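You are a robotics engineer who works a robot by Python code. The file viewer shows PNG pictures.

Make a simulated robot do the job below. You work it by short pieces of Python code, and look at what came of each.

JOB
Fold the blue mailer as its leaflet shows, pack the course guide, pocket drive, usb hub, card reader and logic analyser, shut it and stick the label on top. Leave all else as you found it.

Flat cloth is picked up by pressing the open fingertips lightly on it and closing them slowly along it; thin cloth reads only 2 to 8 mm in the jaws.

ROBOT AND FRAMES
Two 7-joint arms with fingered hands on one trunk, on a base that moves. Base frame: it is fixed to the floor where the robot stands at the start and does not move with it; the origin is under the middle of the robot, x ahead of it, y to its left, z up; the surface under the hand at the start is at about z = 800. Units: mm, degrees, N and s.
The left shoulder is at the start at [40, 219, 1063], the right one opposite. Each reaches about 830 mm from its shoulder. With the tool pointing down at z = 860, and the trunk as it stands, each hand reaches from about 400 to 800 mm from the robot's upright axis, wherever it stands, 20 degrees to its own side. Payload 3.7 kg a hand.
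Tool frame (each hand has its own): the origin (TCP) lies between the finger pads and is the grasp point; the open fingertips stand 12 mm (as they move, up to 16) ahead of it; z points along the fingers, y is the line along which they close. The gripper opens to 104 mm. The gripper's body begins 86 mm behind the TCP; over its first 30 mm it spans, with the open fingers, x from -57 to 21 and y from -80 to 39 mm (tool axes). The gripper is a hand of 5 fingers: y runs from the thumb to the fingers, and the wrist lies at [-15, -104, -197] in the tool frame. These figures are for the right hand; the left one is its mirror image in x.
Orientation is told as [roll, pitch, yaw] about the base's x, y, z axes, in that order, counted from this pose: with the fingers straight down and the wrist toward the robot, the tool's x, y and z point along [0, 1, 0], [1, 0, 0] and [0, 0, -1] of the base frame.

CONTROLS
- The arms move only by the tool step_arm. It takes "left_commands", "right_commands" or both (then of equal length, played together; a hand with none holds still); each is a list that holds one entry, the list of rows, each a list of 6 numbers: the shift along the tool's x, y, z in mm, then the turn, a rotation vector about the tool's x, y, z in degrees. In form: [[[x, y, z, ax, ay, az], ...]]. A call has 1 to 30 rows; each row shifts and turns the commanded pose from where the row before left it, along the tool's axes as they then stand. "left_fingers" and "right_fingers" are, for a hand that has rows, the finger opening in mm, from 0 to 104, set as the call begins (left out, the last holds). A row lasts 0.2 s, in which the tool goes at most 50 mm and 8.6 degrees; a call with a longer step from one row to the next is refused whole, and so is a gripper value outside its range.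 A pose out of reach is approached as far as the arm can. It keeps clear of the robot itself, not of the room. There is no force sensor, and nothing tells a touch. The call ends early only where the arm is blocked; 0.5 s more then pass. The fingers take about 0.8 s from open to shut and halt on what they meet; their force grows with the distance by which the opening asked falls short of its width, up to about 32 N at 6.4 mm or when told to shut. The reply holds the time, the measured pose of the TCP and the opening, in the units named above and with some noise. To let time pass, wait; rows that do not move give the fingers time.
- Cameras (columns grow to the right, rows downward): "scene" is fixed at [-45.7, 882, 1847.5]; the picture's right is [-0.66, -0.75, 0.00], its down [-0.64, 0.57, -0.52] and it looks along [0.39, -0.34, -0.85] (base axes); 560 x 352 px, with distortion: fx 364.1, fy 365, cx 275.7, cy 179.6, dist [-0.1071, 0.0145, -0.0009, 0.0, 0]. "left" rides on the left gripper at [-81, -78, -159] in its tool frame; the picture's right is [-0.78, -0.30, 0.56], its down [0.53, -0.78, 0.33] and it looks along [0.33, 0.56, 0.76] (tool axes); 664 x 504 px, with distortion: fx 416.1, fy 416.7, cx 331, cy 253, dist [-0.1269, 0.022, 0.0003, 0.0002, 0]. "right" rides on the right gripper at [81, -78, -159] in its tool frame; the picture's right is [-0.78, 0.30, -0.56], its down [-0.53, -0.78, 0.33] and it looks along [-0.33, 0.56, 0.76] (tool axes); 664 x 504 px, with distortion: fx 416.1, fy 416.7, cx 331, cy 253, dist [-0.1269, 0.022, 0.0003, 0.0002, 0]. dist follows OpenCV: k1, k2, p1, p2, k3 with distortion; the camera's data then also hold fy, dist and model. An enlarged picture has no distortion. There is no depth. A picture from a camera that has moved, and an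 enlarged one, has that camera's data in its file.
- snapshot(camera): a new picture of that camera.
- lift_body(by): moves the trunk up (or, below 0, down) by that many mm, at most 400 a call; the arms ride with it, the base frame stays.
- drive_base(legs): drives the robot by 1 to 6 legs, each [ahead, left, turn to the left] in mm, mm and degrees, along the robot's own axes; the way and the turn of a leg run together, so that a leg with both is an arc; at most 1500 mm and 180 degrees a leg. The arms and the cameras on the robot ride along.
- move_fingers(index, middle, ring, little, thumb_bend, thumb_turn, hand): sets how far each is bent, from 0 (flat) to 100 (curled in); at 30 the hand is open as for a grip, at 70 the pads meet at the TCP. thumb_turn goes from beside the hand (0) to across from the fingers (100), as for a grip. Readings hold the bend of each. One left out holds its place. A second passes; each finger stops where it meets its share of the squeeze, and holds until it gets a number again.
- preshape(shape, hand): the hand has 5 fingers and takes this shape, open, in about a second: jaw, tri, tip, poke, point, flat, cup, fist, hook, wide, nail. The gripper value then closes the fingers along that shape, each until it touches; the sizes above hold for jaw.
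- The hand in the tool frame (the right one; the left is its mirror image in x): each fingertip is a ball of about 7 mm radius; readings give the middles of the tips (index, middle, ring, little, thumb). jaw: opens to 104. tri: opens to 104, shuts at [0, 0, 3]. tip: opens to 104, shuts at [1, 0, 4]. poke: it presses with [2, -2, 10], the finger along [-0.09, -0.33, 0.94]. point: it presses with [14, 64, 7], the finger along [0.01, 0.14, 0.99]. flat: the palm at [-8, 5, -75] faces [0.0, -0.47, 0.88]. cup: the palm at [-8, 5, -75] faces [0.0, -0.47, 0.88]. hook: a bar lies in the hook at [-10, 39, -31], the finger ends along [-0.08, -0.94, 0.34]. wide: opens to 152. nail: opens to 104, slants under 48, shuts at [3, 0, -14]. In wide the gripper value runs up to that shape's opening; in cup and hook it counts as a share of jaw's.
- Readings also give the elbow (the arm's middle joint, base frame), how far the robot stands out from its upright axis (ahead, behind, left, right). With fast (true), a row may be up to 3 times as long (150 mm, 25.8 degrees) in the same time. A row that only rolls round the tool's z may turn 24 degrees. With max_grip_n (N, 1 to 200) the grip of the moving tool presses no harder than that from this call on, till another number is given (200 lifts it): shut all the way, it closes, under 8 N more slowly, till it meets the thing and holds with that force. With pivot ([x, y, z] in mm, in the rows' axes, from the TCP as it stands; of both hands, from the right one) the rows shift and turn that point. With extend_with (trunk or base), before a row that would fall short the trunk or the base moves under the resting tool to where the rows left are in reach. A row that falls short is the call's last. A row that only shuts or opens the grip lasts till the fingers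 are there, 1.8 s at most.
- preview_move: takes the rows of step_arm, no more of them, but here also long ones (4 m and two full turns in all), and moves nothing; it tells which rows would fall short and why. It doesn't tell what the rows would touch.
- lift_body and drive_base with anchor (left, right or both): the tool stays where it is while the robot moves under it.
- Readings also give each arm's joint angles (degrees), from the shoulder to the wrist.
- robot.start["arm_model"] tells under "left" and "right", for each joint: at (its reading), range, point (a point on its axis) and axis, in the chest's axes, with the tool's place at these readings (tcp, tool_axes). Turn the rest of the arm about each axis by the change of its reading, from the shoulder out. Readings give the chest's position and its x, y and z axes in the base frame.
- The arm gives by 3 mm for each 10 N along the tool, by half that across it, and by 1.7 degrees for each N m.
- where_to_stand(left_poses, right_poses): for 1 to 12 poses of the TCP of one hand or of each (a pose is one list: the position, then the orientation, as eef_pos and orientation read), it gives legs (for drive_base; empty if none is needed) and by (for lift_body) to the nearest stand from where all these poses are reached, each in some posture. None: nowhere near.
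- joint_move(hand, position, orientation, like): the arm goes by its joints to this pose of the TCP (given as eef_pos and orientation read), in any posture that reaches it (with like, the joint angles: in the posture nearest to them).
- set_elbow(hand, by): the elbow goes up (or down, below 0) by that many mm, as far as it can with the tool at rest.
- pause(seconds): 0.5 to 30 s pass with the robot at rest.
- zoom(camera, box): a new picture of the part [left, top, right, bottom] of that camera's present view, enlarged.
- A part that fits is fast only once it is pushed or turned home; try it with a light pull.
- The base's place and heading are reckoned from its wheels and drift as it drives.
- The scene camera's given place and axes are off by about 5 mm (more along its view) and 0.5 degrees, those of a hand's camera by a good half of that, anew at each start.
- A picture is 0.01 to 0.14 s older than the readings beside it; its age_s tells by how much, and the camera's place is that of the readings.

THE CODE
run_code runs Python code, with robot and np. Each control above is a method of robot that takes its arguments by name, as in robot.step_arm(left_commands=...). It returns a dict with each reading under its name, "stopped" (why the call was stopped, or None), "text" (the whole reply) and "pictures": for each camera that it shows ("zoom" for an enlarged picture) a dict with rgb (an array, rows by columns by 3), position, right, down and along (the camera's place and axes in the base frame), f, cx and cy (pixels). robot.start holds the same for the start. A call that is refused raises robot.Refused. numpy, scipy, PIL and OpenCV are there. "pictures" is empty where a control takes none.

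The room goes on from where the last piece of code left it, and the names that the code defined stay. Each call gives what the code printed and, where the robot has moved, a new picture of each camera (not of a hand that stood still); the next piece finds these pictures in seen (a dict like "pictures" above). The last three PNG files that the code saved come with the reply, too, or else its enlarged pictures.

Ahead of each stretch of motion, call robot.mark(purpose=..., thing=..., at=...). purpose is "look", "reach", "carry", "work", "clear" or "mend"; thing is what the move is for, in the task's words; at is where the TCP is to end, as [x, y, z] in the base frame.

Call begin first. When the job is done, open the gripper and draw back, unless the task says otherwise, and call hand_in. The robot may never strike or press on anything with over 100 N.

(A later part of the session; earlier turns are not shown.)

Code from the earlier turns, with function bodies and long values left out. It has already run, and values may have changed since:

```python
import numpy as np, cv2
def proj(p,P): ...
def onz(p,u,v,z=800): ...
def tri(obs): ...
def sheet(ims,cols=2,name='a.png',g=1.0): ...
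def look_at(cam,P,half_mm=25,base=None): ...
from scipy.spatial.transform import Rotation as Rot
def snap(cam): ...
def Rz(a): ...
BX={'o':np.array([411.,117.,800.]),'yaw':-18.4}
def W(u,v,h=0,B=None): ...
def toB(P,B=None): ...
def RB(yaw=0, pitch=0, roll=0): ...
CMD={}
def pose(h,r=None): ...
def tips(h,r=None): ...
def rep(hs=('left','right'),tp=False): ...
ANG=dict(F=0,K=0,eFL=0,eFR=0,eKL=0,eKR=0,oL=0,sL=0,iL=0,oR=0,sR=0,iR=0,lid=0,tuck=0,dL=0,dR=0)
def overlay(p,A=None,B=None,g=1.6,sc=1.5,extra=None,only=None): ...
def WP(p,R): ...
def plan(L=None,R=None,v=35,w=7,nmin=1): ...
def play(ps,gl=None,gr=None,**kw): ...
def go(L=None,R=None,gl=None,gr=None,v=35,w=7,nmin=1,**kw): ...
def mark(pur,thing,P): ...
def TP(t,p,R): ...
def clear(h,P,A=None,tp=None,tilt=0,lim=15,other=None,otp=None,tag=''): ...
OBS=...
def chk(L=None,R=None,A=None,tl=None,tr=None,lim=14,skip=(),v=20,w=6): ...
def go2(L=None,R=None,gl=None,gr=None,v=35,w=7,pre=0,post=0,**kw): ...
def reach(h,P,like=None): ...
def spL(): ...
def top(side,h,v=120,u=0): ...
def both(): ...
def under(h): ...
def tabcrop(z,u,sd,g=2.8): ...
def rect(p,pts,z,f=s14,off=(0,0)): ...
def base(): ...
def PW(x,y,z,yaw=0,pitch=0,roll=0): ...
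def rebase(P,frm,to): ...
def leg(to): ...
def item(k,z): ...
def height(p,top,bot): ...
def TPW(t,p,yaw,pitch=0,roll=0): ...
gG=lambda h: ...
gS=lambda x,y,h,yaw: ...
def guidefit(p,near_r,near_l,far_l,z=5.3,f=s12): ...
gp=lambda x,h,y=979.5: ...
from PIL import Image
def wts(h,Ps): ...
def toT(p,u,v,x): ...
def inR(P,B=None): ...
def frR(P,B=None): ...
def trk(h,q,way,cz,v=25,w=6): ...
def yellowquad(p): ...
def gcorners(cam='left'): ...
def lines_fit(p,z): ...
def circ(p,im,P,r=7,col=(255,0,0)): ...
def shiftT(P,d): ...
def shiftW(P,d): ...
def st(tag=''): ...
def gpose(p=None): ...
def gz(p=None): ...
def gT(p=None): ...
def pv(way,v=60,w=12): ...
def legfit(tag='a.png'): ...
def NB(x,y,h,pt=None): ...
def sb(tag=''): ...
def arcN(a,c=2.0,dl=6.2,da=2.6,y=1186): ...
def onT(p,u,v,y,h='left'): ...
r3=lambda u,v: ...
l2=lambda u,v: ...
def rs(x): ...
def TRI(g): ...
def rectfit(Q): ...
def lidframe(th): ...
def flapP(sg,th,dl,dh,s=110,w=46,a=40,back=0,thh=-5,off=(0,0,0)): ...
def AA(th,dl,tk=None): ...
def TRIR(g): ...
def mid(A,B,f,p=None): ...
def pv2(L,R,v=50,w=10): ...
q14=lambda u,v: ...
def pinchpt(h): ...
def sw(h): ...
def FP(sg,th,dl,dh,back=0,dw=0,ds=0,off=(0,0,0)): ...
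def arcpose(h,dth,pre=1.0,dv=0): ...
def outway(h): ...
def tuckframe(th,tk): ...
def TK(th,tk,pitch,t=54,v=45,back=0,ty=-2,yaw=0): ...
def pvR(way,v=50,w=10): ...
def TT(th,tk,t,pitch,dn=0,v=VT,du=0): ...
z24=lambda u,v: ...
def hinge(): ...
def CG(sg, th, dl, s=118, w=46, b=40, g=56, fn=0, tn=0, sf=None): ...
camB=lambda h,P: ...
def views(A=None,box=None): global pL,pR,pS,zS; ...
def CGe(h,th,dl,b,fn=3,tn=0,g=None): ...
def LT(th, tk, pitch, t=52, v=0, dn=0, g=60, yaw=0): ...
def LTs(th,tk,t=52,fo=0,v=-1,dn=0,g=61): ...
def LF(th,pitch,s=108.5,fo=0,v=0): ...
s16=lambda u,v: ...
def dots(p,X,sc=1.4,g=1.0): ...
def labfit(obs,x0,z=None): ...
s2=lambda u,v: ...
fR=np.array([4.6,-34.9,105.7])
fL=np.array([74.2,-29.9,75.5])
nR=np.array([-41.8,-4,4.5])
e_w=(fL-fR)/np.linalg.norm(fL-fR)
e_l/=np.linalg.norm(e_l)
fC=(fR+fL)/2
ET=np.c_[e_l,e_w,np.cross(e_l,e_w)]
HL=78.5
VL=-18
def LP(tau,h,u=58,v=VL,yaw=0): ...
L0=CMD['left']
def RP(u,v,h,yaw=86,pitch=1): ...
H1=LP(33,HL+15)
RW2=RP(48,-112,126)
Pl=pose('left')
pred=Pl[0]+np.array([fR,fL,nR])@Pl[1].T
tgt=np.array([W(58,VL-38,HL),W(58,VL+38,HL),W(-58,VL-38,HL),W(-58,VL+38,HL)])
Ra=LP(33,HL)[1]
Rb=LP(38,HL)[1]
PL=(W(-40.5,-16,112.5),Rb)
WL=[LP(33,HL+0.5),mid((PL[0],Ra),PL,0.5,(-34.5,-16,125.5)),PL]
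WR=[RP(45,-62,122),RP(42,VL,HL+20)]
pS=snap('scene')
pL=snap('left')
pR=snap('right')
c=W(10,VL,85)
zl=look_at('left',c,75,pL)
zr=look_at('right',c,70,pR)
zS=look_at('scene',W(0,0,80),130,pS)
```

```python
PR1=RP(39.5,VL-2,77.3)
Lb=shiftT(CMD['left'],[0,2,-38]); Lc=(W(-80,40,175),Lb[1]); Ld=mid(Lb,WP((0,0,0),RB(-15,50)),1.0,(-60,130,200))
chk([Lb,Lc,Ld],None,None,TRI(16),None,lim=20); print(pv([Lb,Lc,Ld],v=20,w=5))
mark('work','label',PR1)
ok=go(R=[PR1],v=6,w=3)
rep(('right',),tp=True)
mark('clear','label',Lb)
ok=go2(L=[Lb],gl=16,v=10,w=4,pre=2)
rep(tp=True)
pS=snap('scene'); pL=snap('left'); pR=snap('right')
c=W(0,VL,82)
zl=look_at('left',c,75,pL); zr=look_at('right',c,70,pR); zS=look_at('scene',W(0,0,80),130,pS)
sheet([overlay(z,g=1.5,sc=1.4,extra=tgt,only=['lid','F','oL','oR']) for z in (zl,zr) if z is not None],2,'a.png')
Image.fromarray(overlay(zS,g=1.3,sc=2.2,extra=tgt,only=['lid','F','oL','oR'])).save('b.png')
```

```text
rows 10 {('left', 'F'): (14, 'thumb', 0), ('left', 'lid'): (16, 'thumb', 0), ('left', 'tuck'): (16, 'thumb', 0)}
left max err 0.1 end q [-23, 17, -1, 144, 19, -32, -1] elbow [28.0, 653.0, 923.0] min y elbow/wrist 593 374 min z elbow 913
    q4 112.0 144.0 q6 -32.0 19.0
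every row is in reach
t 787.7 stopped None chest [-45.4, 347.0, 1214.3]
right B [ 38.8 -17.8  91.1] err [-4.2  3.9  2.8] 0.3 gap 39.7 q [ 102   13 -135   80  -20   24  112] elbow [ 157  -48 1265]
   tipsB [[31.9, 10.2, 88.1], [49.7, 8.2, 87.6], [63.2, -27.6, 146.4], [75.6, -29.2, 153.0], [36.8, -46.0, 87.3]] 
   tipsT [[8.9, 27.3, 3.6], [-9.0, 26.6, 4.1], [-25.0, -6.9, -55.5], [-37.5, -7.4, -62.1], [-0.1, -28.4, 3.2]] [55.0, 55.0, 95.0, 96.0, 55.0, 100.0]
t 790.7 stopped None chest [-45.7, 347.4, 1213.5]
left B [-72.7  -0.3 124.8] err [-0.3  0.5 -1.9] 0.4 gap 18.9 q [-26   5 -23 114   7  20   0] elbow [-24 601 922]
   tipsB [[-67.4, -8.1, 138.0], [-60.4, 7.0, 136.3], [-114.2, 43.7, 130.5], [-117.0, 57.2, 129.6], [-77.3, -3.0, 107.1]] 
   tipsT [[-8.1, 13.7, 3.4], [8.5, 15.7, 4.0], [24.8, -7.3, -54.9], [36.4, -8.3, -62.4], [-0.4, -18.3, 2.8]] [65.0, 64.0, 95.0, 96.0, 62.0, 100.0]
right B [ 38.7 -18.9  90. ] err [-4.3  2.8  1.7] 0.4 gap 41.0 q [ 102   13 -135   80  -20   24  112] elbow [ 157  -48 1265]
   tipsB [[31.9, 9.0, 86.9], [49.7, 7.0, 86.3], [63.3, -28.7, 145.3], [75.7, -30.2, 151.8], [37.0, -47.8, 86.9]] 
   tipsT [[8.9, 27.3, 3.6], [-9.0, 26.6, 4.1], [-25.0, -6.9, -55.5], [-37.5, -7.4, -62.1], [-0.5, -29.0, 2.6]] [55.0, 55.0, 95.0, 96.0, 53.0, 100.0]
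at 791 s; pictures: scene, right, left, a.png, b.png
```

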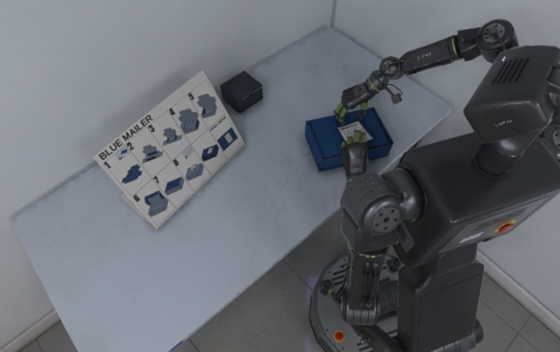

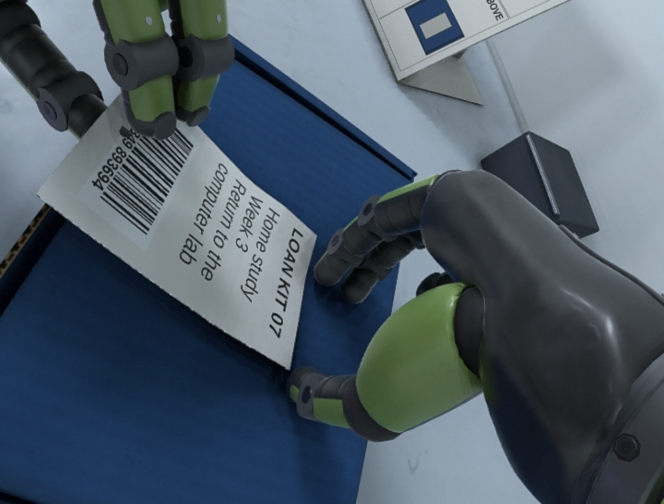

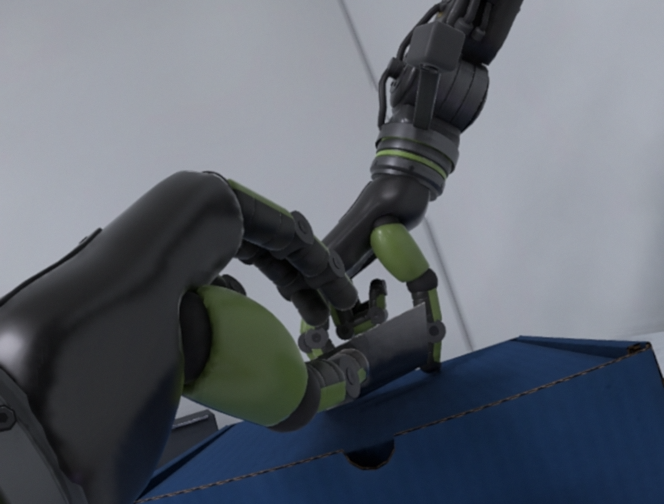

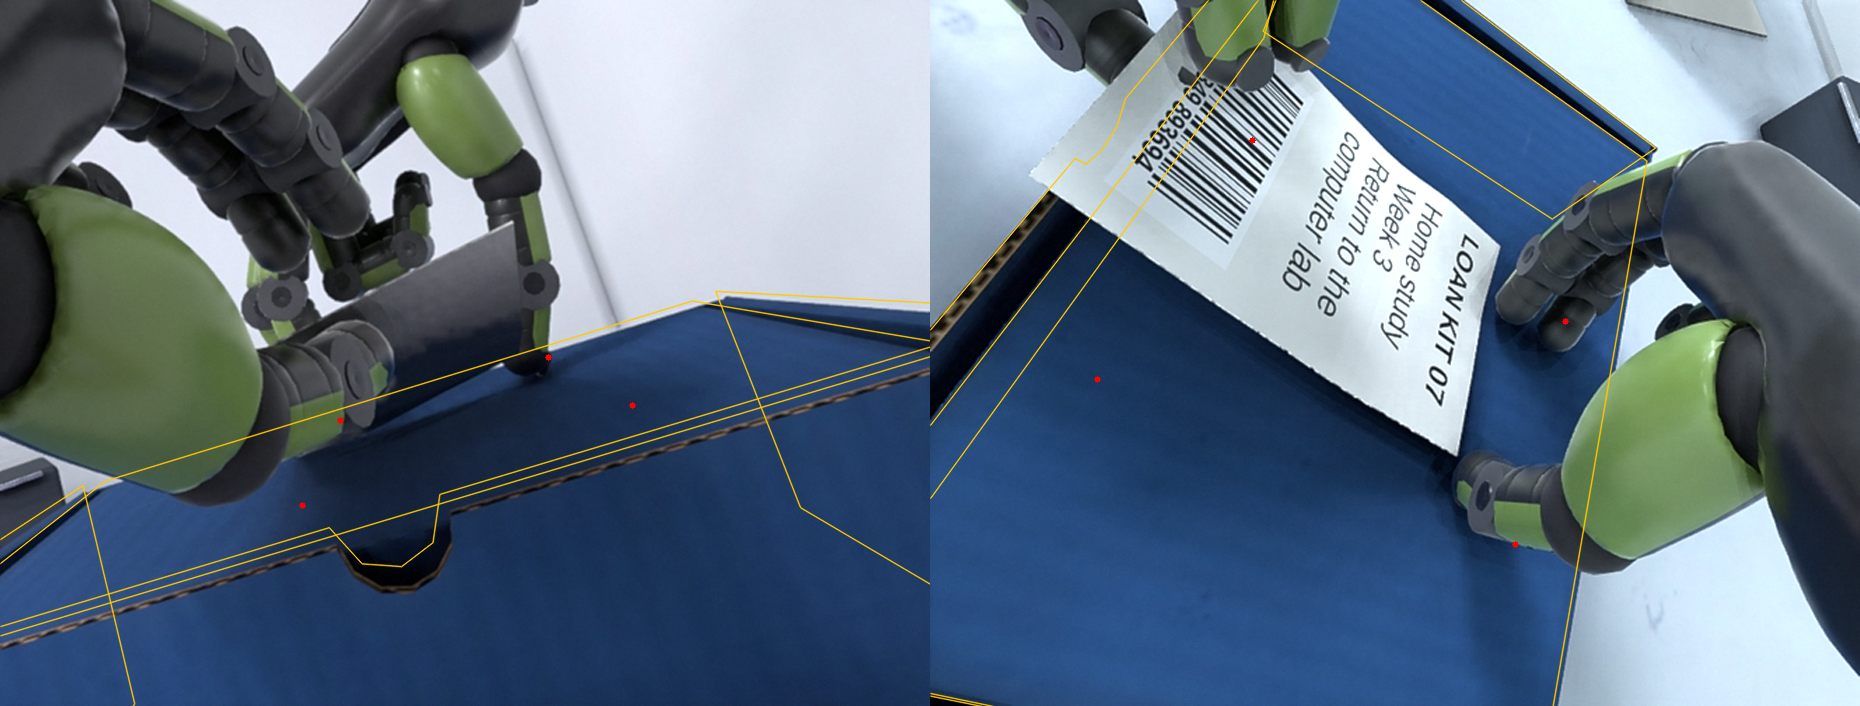

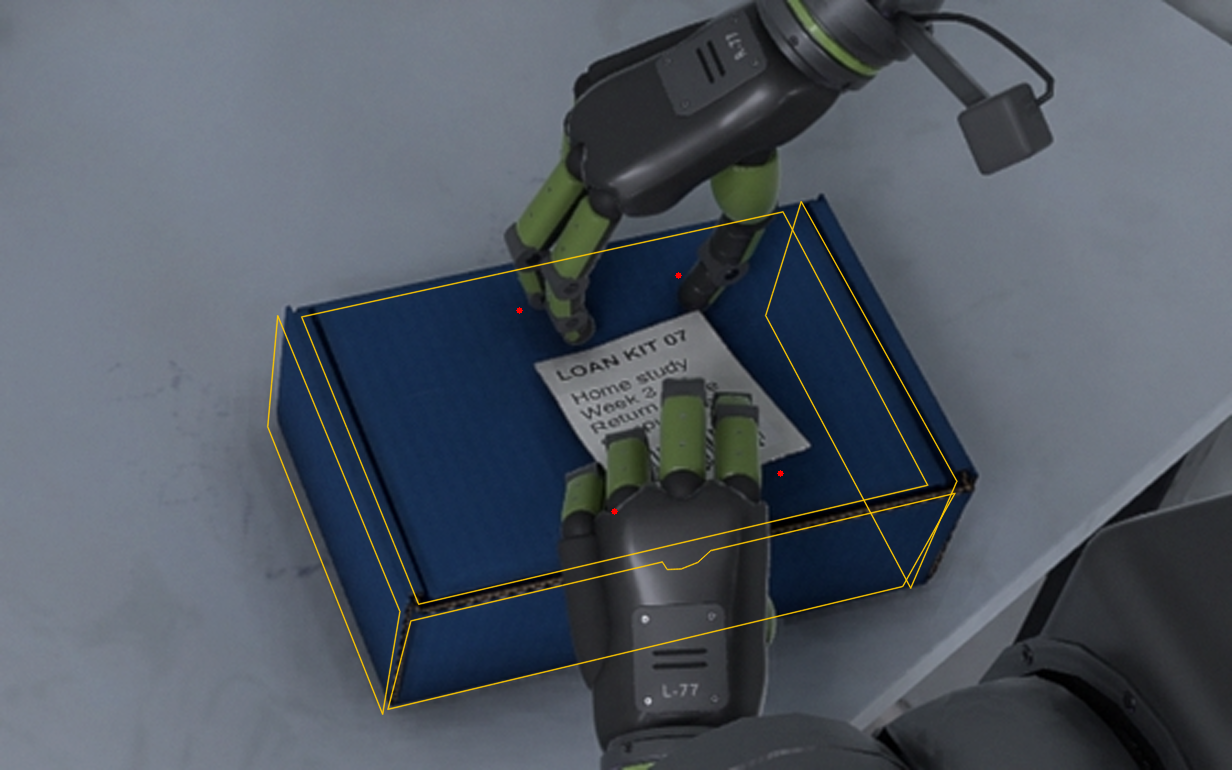

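```python
th=tips('left')[4]
a=look_at('left',th,25,pL); b=look_at('right',th,25,pR)
sheet([dots(a,[th],1.4,2.2),dots(b,[th],1.4,1.2)],2,'a.png')
for k,uv in(('farR',(1458,455)),('farL',(1500,246))):
    print(k,[toB(onz(zr,*q14(*uv),z=801.7+h)).round(1).tolist() for h in(80,83,86)])
X,e=tri([(zl,*q14(514,222)),(zr,*q14(1029,175))]); print('nearR',toB(X).round(1),np.round(e,1))
X,e=tri([(zl,*q14(502,365)),(zr,*q14(1458,455))]); print('farR',toB(X).round(1),np.round(e,1))
print('tips proj right',((proj(zr,tips('right')[[0,1,4]])+.5)*1.4-.5+[930,0]).round())
```

```text
farR [[31.7, -39.3, 80.0], [30.2, -40.3, 83.0], [28.8, -41.2, 86.0]]
farL [[24.8, 32.5, 80.0], [23.4, 30.3, 83.0], [22.1, 28.0, 86.0]]
nearR [-81.4 -40.7 124. ] [1.3 1.3]
farR [ 30.4 -39.2  83.4] [1.2 1.2]
tips proj right [[1512.  307.]
 [1553.  337.]
 [1478.  489.]]
at 791 s; pictures: a.png
```

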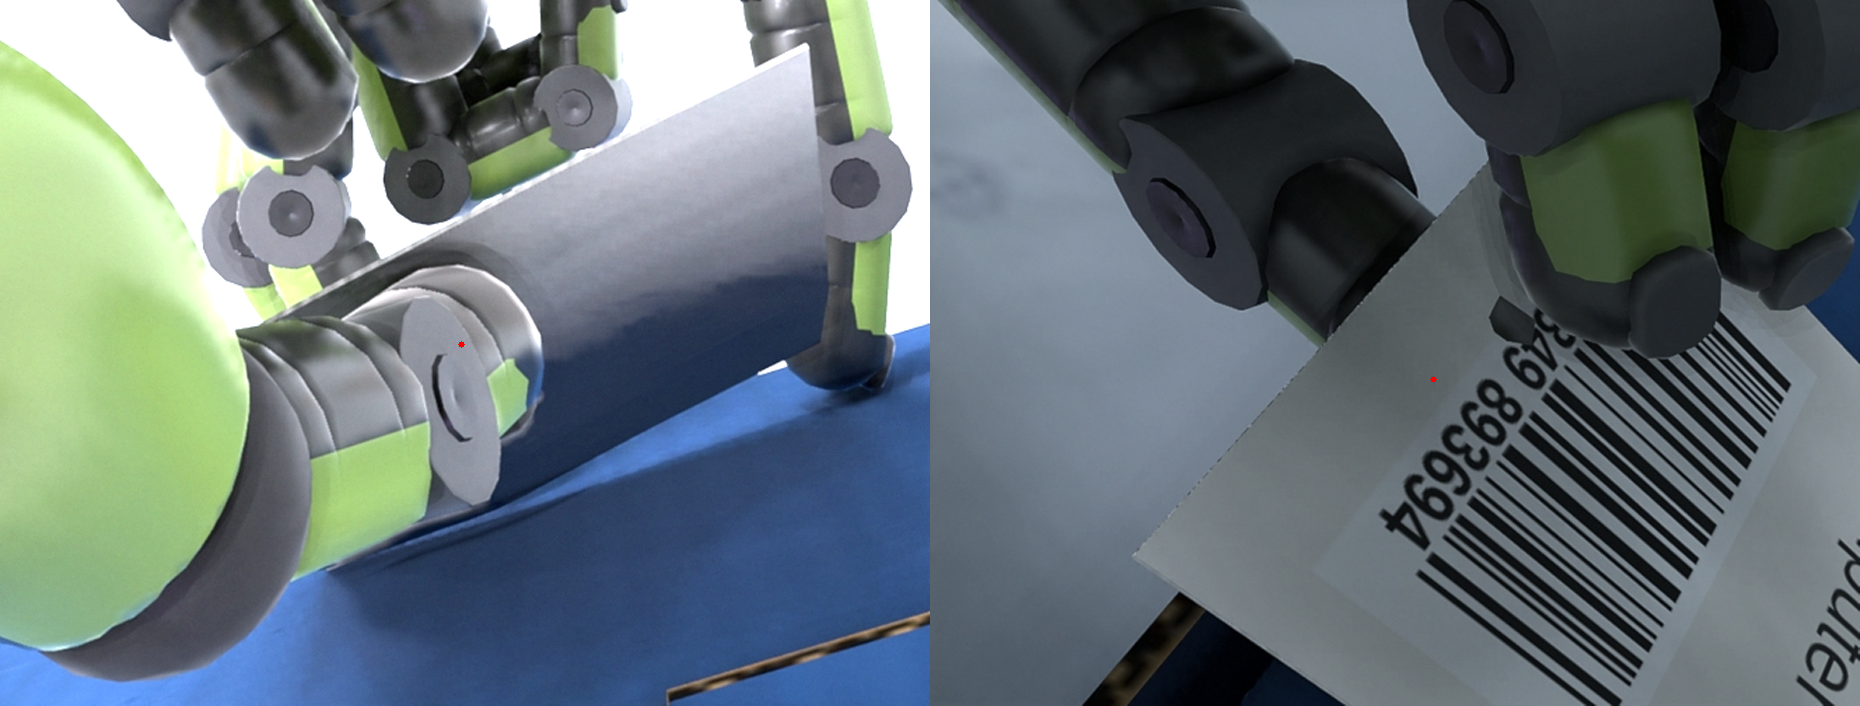

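```python
thB=toB(tips('left')[4]); Pc=CMD['left']
Rcor=Rz(-3.5)@Rot.from_euler('x',3.0,degrees=True).as_matrix(); Rw=Rz(BX['yaw'])@Rcor@Rz(BX['yaw']).T
far=np.array([27.6,-2.5,81.5]); far2=thB+Rcor@(far-thB); d=np.array([56,VL,0])-far2; d[2]=0; print(thB.round(1),far2.round(1),d.round(1))
thW=W(*thB); Pn=(thW+Rw@(Pc[0]-thW)+Rz(BX['yaw'])@d+[0,0,-2],Rw@Pc[1])
a=toB(Pc[0]); b=toB(Pn[0]); print(a.round(1),b.round(1))
WL=[(W(*(a+[4,0,14])),Pc[1]),mid(Pc,Pn,0.5,a*0.45+b*0.55+[3,0,30]),(W(*(b+[6,0,22])),Pn[1]),Pn]
Rup=RP(39,VL-3,124); Rh=RP(38,VL-3,100)
chk(WL,[Rup],None,TRI(18),TRIR(40),lim=20)
psL=plan(L=WL,v=9,w=3)['left']; n=len(psL)+2
psL=[Pc]*2+list(psL)
R0_=CMD['right']; psR=[mid(R0_,Rup,f) for f in(0.3,0.65,0.9,1)]+[Rup]*(n-7)+[mid(Rup,Rh,f) for f in(0.3,0.7,1)]
mark('mend','label',Pn)
ok=play({'left':psL,'right':psR})
rep(tp=True)
def lviews():
    global pS,pL,pR,zl,zr,zS
    pS=snap('scene'); pL=snap('left'); pR=snap('right')
    c=W(0,VL,82)
    zl=look_at('left',c,75,pL); zr=look_at('right',c,70,pR); zS=look_at('scene',W(0,0,80),130,pS)
    sheet([overlay(z,g=1.5,sc=1.4,extra=tgt,only=['lid','F','oL','oR']) for z in (zl,zr) if z is not None],2,'a.png')
    Image.fromarray(overlay(zS,g=1.3,sc=2.2,extra=tgt,only=['lid','F','oL','oR'])).save('b.png')
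lviews()
```

```text
[-77.3  -3.  107.1] [27.5 -7.6 81.6] [ 28.5 -10.4   0. ]
[-72.3  -0.8 126.7] [-43.8 -12.5 124.8]
rows 4 {('right', 'lid'): (9, 'middletip', 0), ('left', 'lid'): (19, 'thumb', 3)}
left max err 0.0 end q [-18, 9, -26, 112, 15, 16, -6] elbow [24.0, 602.0, 910.0] min y elbow/wrist 596 370 min z elbow 909
    q4 112.0 118.0 q6 11.0 16.0
right max err 0.0 end q [100, 19, -122, 82, -44, 33, 130] elbow [136.0, -77.0, 1257.0] min y elbow/wrist -77 47 min z elbow 1257
    q4 81.0 82.0 q6 29.0 33.0
t 793.6 stopped None chest [-44.9, 346.5, 1215.3]
left B [-44.6 -12.2 124.5] err [-0.8  0.3 -0.3] 0.4 gap 19.0 q [-19   8 -24 111   7  16   1] elbow [ 18 599 912]
   tipsB [[-39.8, -21.0, 137.3], [-31.9, -6.3, 136.3], [-83.3, 33.8, 132.5], [-85.3, 47.5, 132.2], [-49.3, -13.8, 106.7]] 
   tipsT [[-8.1, 13.7, 3.4], [8.5, 15.7, 4.0], [24.8, -7.3, -54.9], [36.4, -8.3, -62.4], [-0.4, -18.3, 2.8]] [65.0, 64.0, 95.0, 96.0, 62.0, 100.0]
right B [ 38.3 -19.4 110.4] err [-3.2  3.3 -0.6] 0.1 gap 40.6 q [ 105   14 -136   83  -20   25  113] elbow [ 153  -53 1280]
   tipsB [[31.3, 8.6, 107.3], [49.4, 8.7, 106.7], [62.6, -29.1, 165.8], [75.1, -30.6, 172.3], [35.9, -47.1, 106.9]] 
   tipsT [[8.9, 27.3, 3.6], [-9.1, 28.7, 4.3], [-25.0, -6.9, -55.5], [-37.5, -7.4, -62.1], [0.4, -27.9, 3.0]] [55.0, 54.0, 95.0, 96.0, 54.0, 100.0]
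at 794 s; pictures: scene, right, left, a.png, b.png
```

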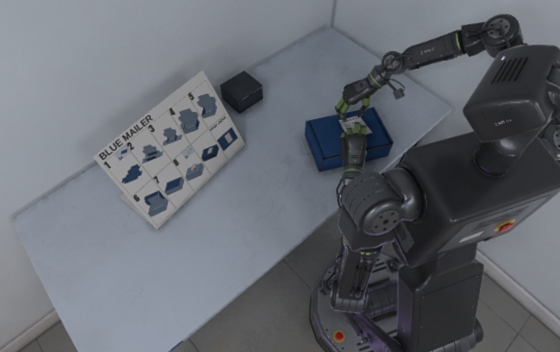

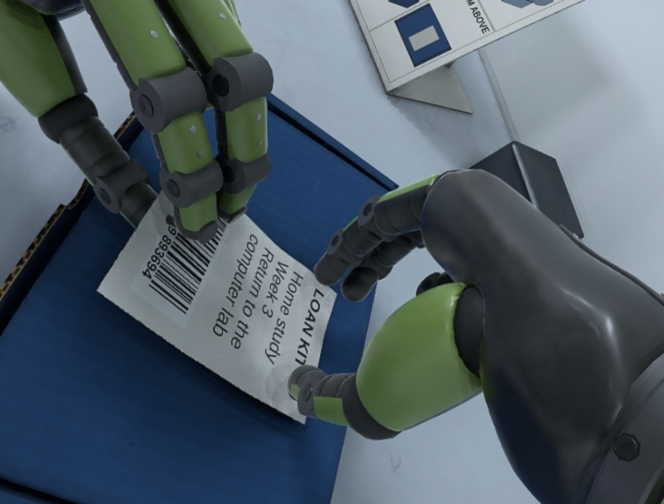

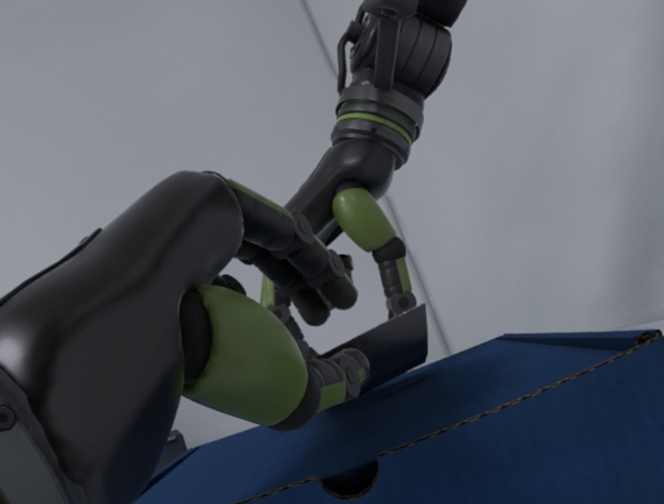

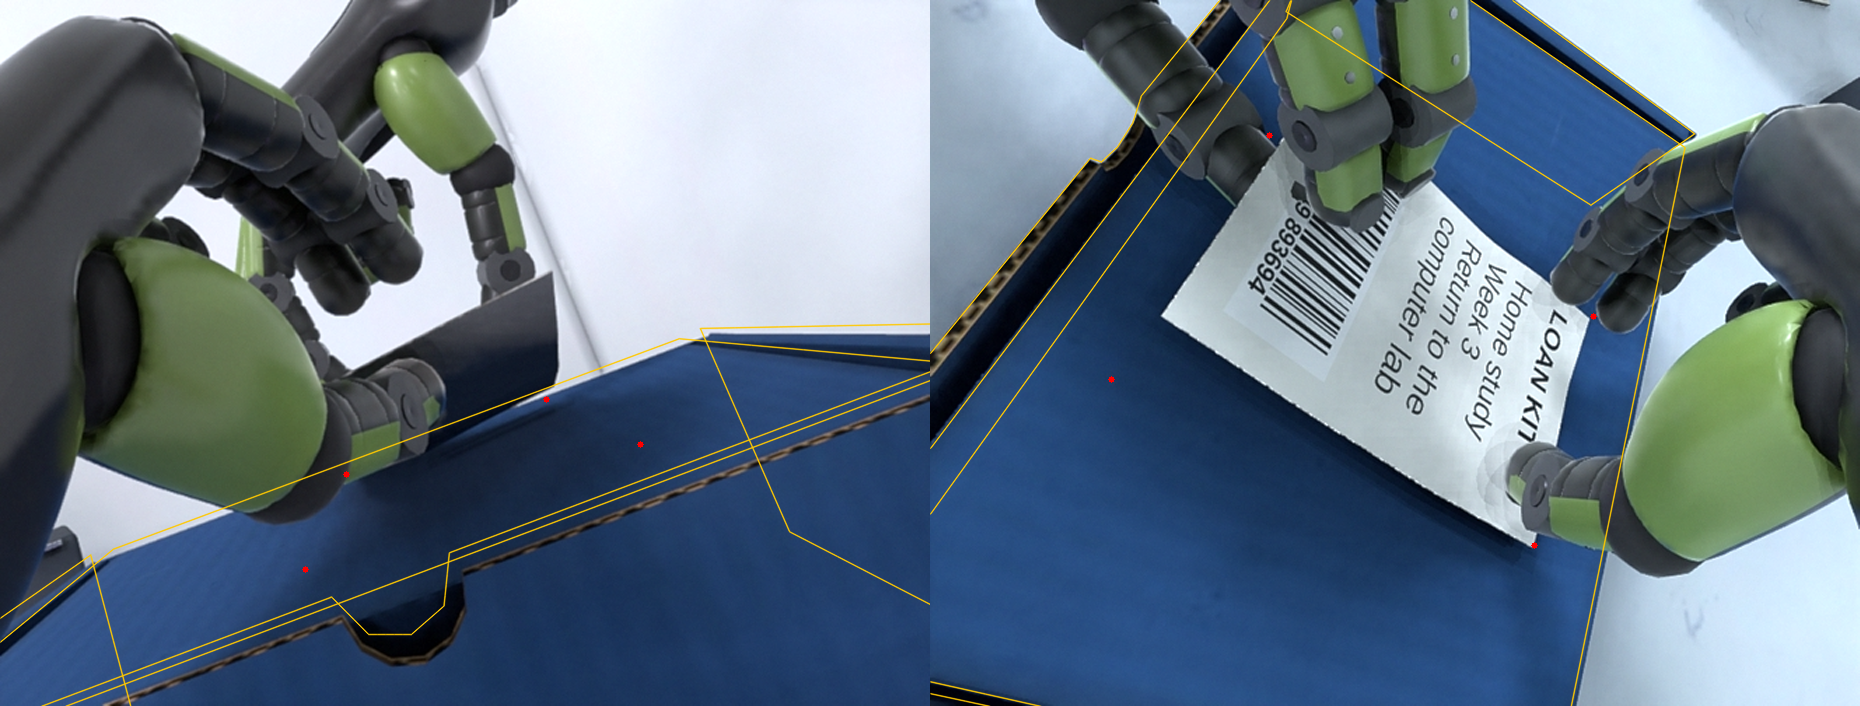

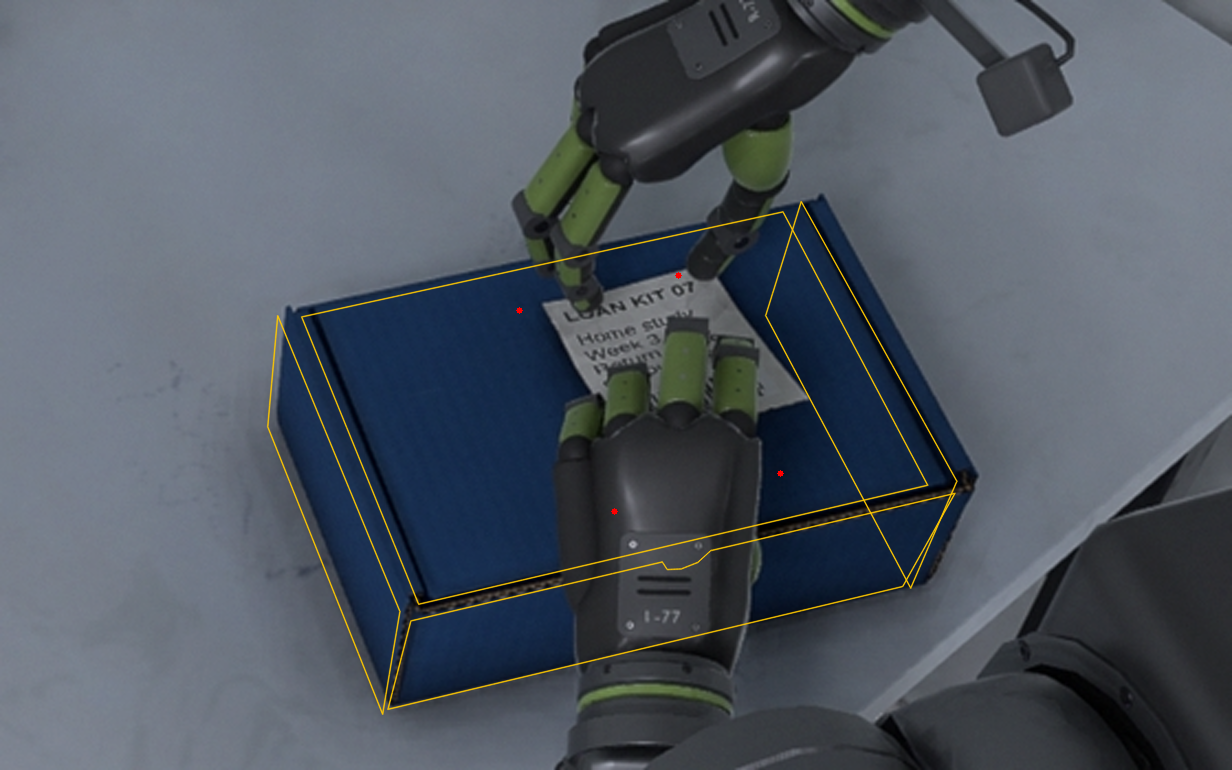

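```python
PL2=shiftW(CMD['left'],Rz(BX['yaw'])@np.array([-1.5,0,-8]))
PR2=RP(37,VL-3,73)
mark('work','label',PR2)
ok=go2(L=[PL2],R=[PR2],v=5,w=3,post=3)
rep(tp=True)
lviews()
```

```text
t 795.7 stopped None chest [-45.6, 346.8, 1213.5]
left B [-45.2 -11.4 115. ] err [ 0.1  1.1 -1.8] 0.4 gap 18.3 q [-19   8 -24 110   7  18   1] elbow [ 17 596 912]
   tipsB [[-40.4, -20.2, 127.8], [-32.5, -5.5, 126.8], [-84.0, 34.5, 123.0], [-86.1, 48.2, 122.7], [-49.9, -13.0, 97.2]] 
   tipsT [[-8.1, 13.7, 3.4], [8.5, 15.7, 4.0], [24.8, -7.3, -54.9], [36.4, -8.3, -62.4], [-0.4, -18.3, 2.8]] [65.0, 64.0, 95.0, 96.0, 63.0, 100.0]
right B [ 36.9 -20.2  90.5] err [-3.6  2.5  6.5] 0.5 gap 41.0 q [ 102   13 -136   81  -20   24  112] elbow [ 158  -50 1266]
   tipsB [[30.1, 7.8, 87.3], [47.1, 6.2, 87.0], [61.0, -29.7, 146.0], [73.4, -31.3, 152.6], [34.4, -47.9, 87.1]] 
   tipsT [[8.9, 27.3, 3.6], [-8.2, 27.0, 3.9], [-25.0, -6.9, -55.5], [-37.5, -7.4, -62.1], [0.4, -27.9, 3.0]] [55.0, 55.0, 95.0, 96.0, 54.0, 100.0]
at 796 s; pictures: scene, right, left, a.png, b.png
```

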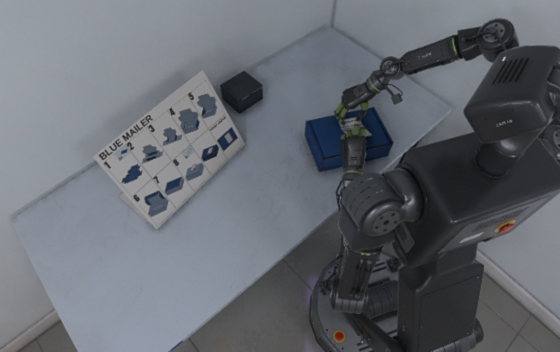

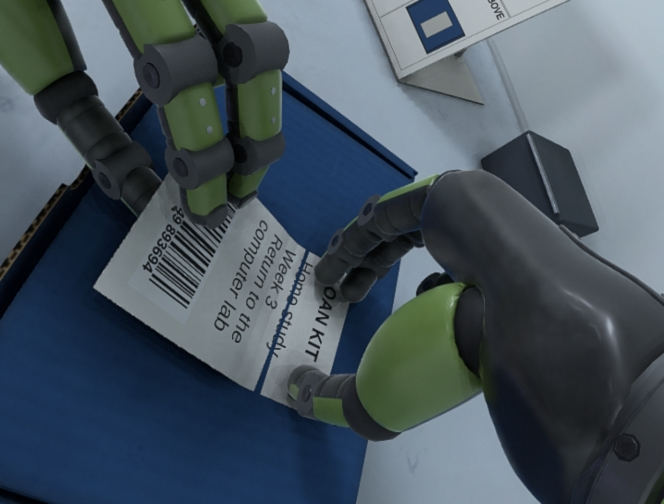

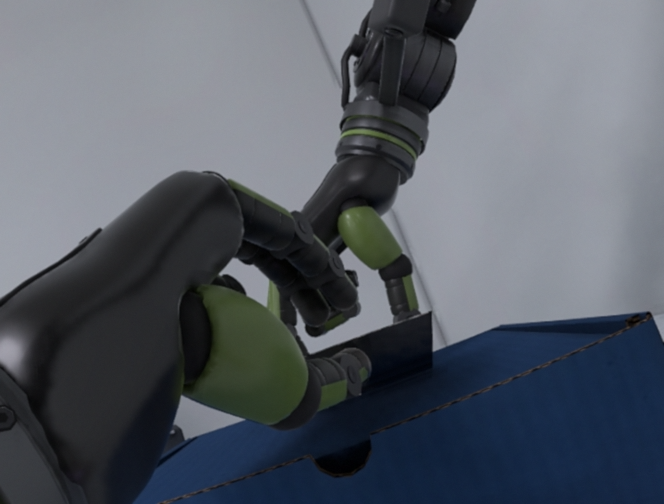

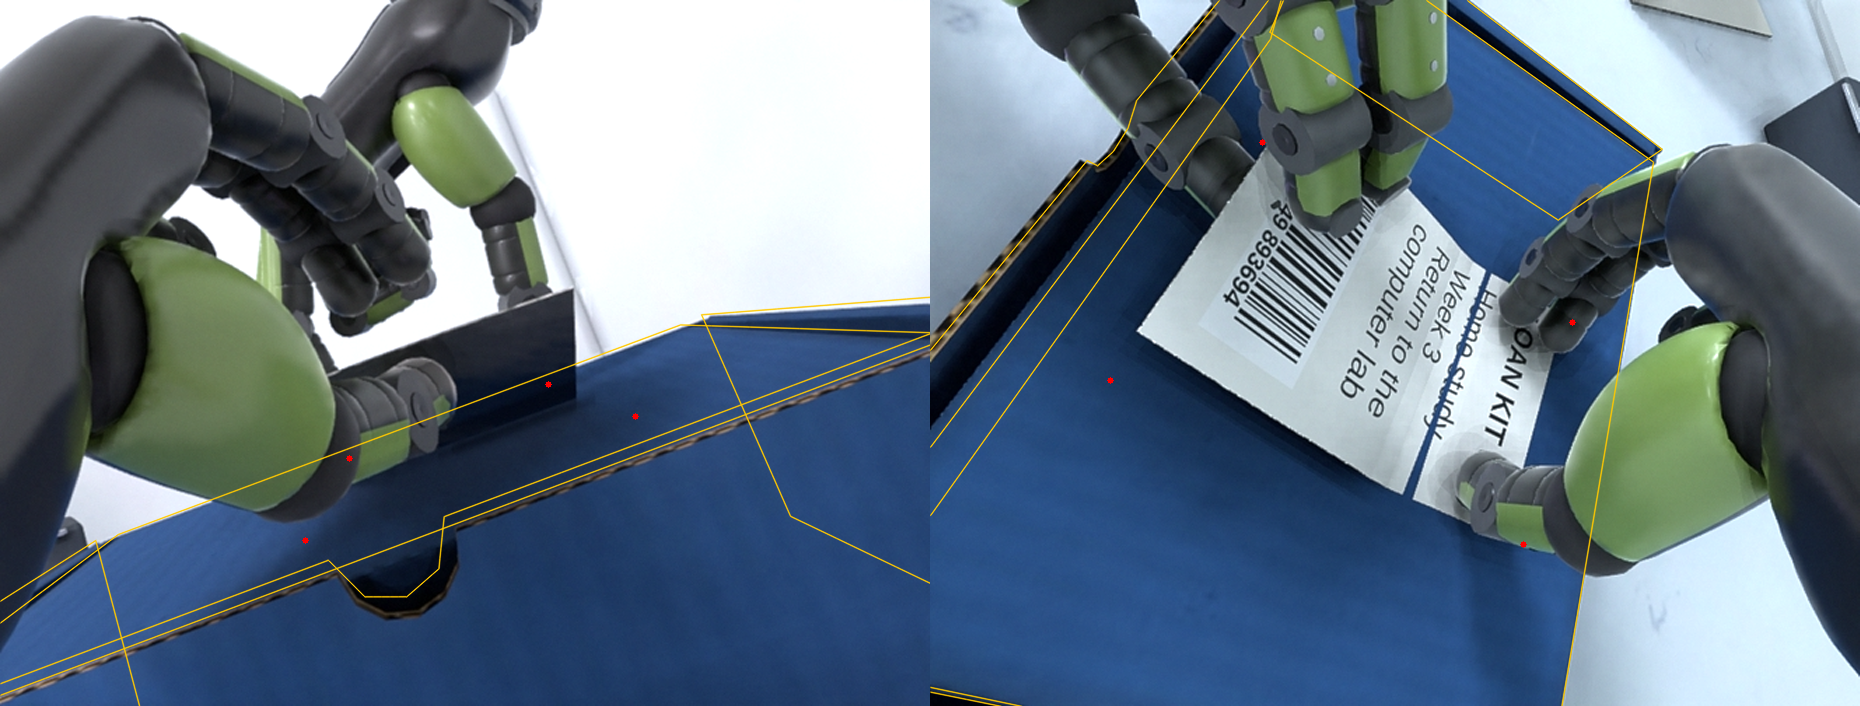

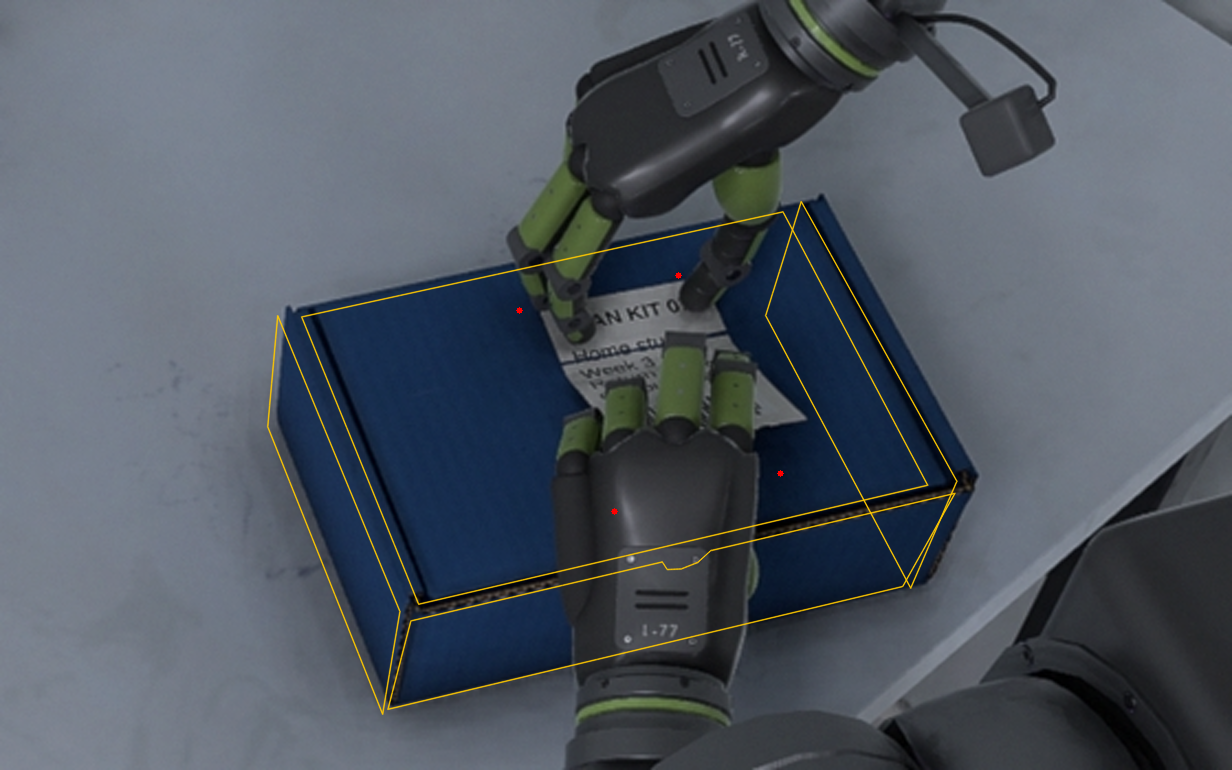

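```python
La=shiftW(CMD['left'],Rz(BX['yaw'])@np.array([-13,0,3.5]))
mark('clear','label',La)
ok=go(L=[La],v=3,w=3)
rep(tp=True)
lviews()
```

```text
t 797.2 stopped None chest [-45.4, 346.7, 1213.4]
left B [-56.5 -13.7 119.2] err [ 1.8 -1.1 -1.1] 0.5 gap 17.9 q [-21   8 -25 112   7  18   1] elbow [  4 601 913]
   tipsB [[-51.6, -22.4, 132.0], [-43.8, -7.7, 131.0], [-95.4, 32.2, 127.2], [-97.4, 45.9, 126.9], [-61.2, -15.2, 99.3]] 
   tipsT [[-8.1, 13.7, 3.4], [8.5, 15.7, 4.0], [24.8, -7.3, -54.9], [36.4, -8.3, -62.4], [0.0, -20.2, 3.5]] [65.0, 64.0, 95.0, 96.0, 63.0, 100.0]
right B [ 37.5 -19.8  89.8] err [-3.   2.9  5.8] 0.6 gap 41.0 q [ 102   13 -136   81  -20   24  112] elbow [ 158  -50 1268]
   tipsB [[30.7, 8.2, 86.5], [48.1, 7.1, 86.2], [61.7, -29.2, 145.3], [74.1, -30.7, 151.9], [34.5, -47.1, 86.6]] 
   tipsT [[8.9, 27.3, 3.6], [-8.5, 27.6, 3.9], [-25.0, -6.9, -55.5], [-37.5, -7.4, -62.1], [0.8, -27.5, 2.9]] [55.0, 55.0, 95.0, 96.0, 54.0, 100.0]
at 797 s; pictures: scene, left, a.png, b.png
```

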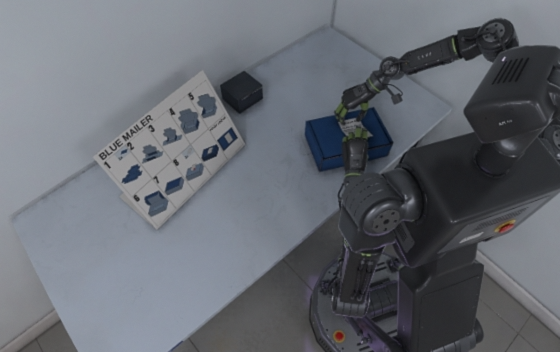

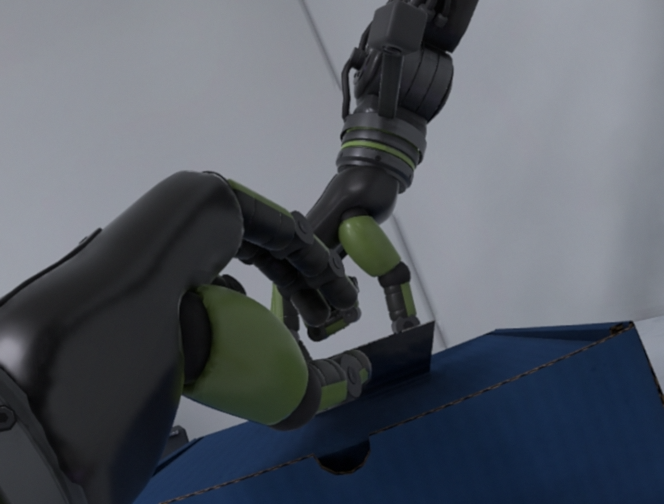

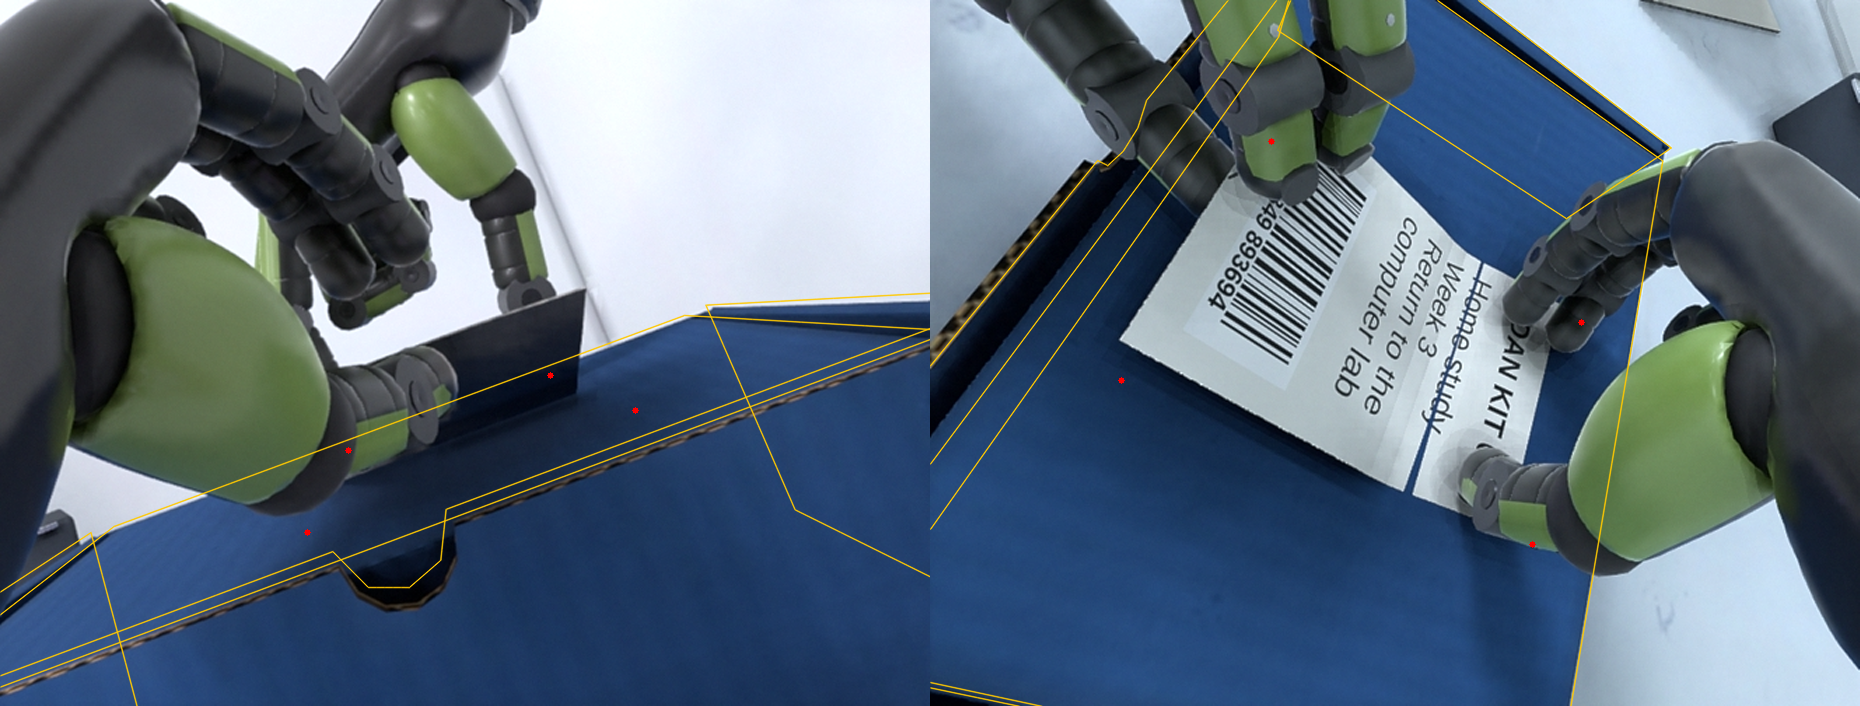

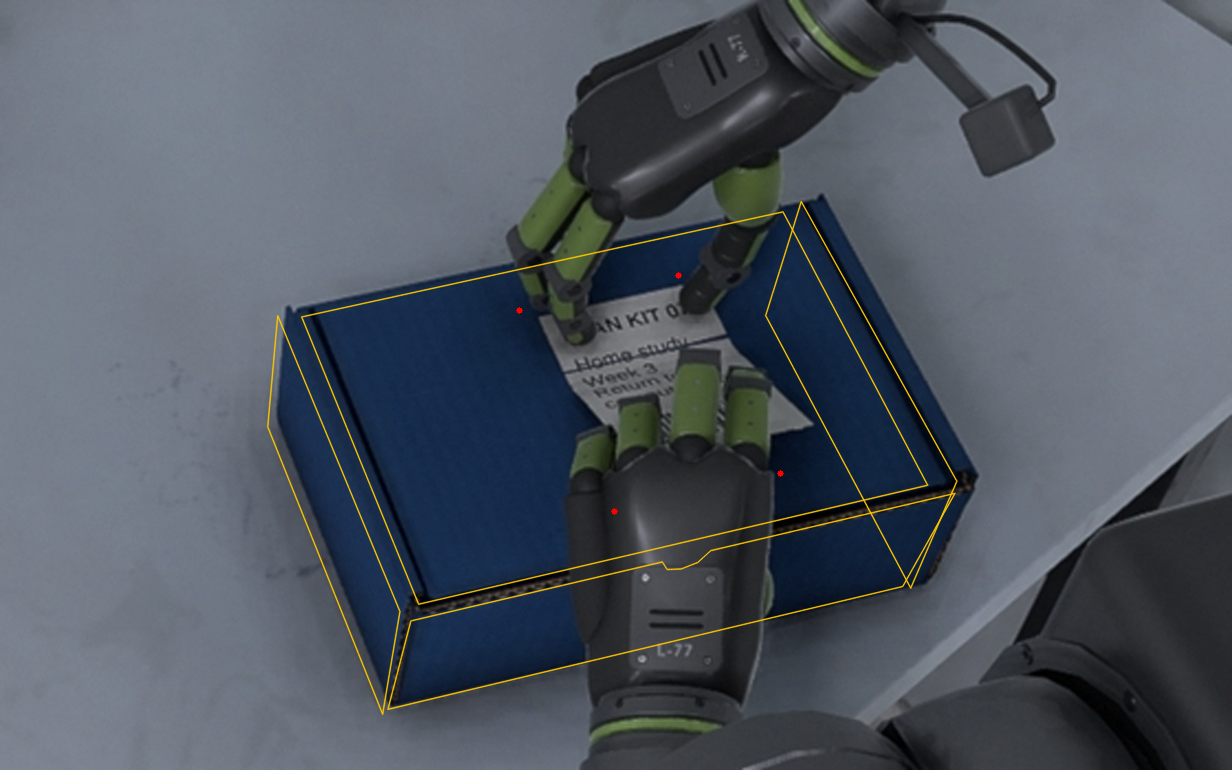

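```python
La=shiftW(CMD['left'],Rz(BX['yaw'])@np.array([-13,1,1.0]))
ok=go(L=[La],v=4.5,w=3)
rep(tp=True)
lviews()
```

```text
t 799.3 stopped None chest [-46.9, 347.1, 1214.1]
left B [-71.  -10.5 121. ] err [ 0.3  1.1 -0.3] 0.4 gap 18.0 q [-24   8 -25 113   6  18   0] elbow [ -4 609 920]
   tipsB [[-66.2, -19.2, 133.8], [-58.3, -4.5, 132.8], [-109.8, 35.5, 129.0], [-111.9, 49.2, 128.7], [-74.7, -12.7, 104.7]] 
   tipsT [[-8.1, 13.7, 3.4], [8.5, 15.7, 4.0], [24.8, -7.3, -54.9], [36.4, -8.3, -62.4], [-0.8, -16.5, 3.4]] [65.0, 64.0, 95.0, 96.0, 63.0, 100.0]
right B [ 35.9 -20.7  89.4] err [-4.6  2.   5.4] 0.6 gap 40.4 q [ 102   13 -136   81  -20   24  112] elbow [ 155  -46 1265]
   tipsB [[30.2, 5.1, 85.6], [46.1, 4.9, 87.6], [60.2, -29.7, 144.9], [71.5, -31.5, 151.5], [33.4, -47.8, 87.3]] 
   tipsT [[7.6, 25.2, 4.0], [-8.3, 26.2, 2.0], [-25.0, -6.9, -55.5], [-36.4, -7.8, -62.1], [0.5, -27.3, 1.9]] [56.0, 56.0, 96.0, 97.0, 54.0, 100.0]
at 799 s; pictures: scene, left, a.png, b.png
```

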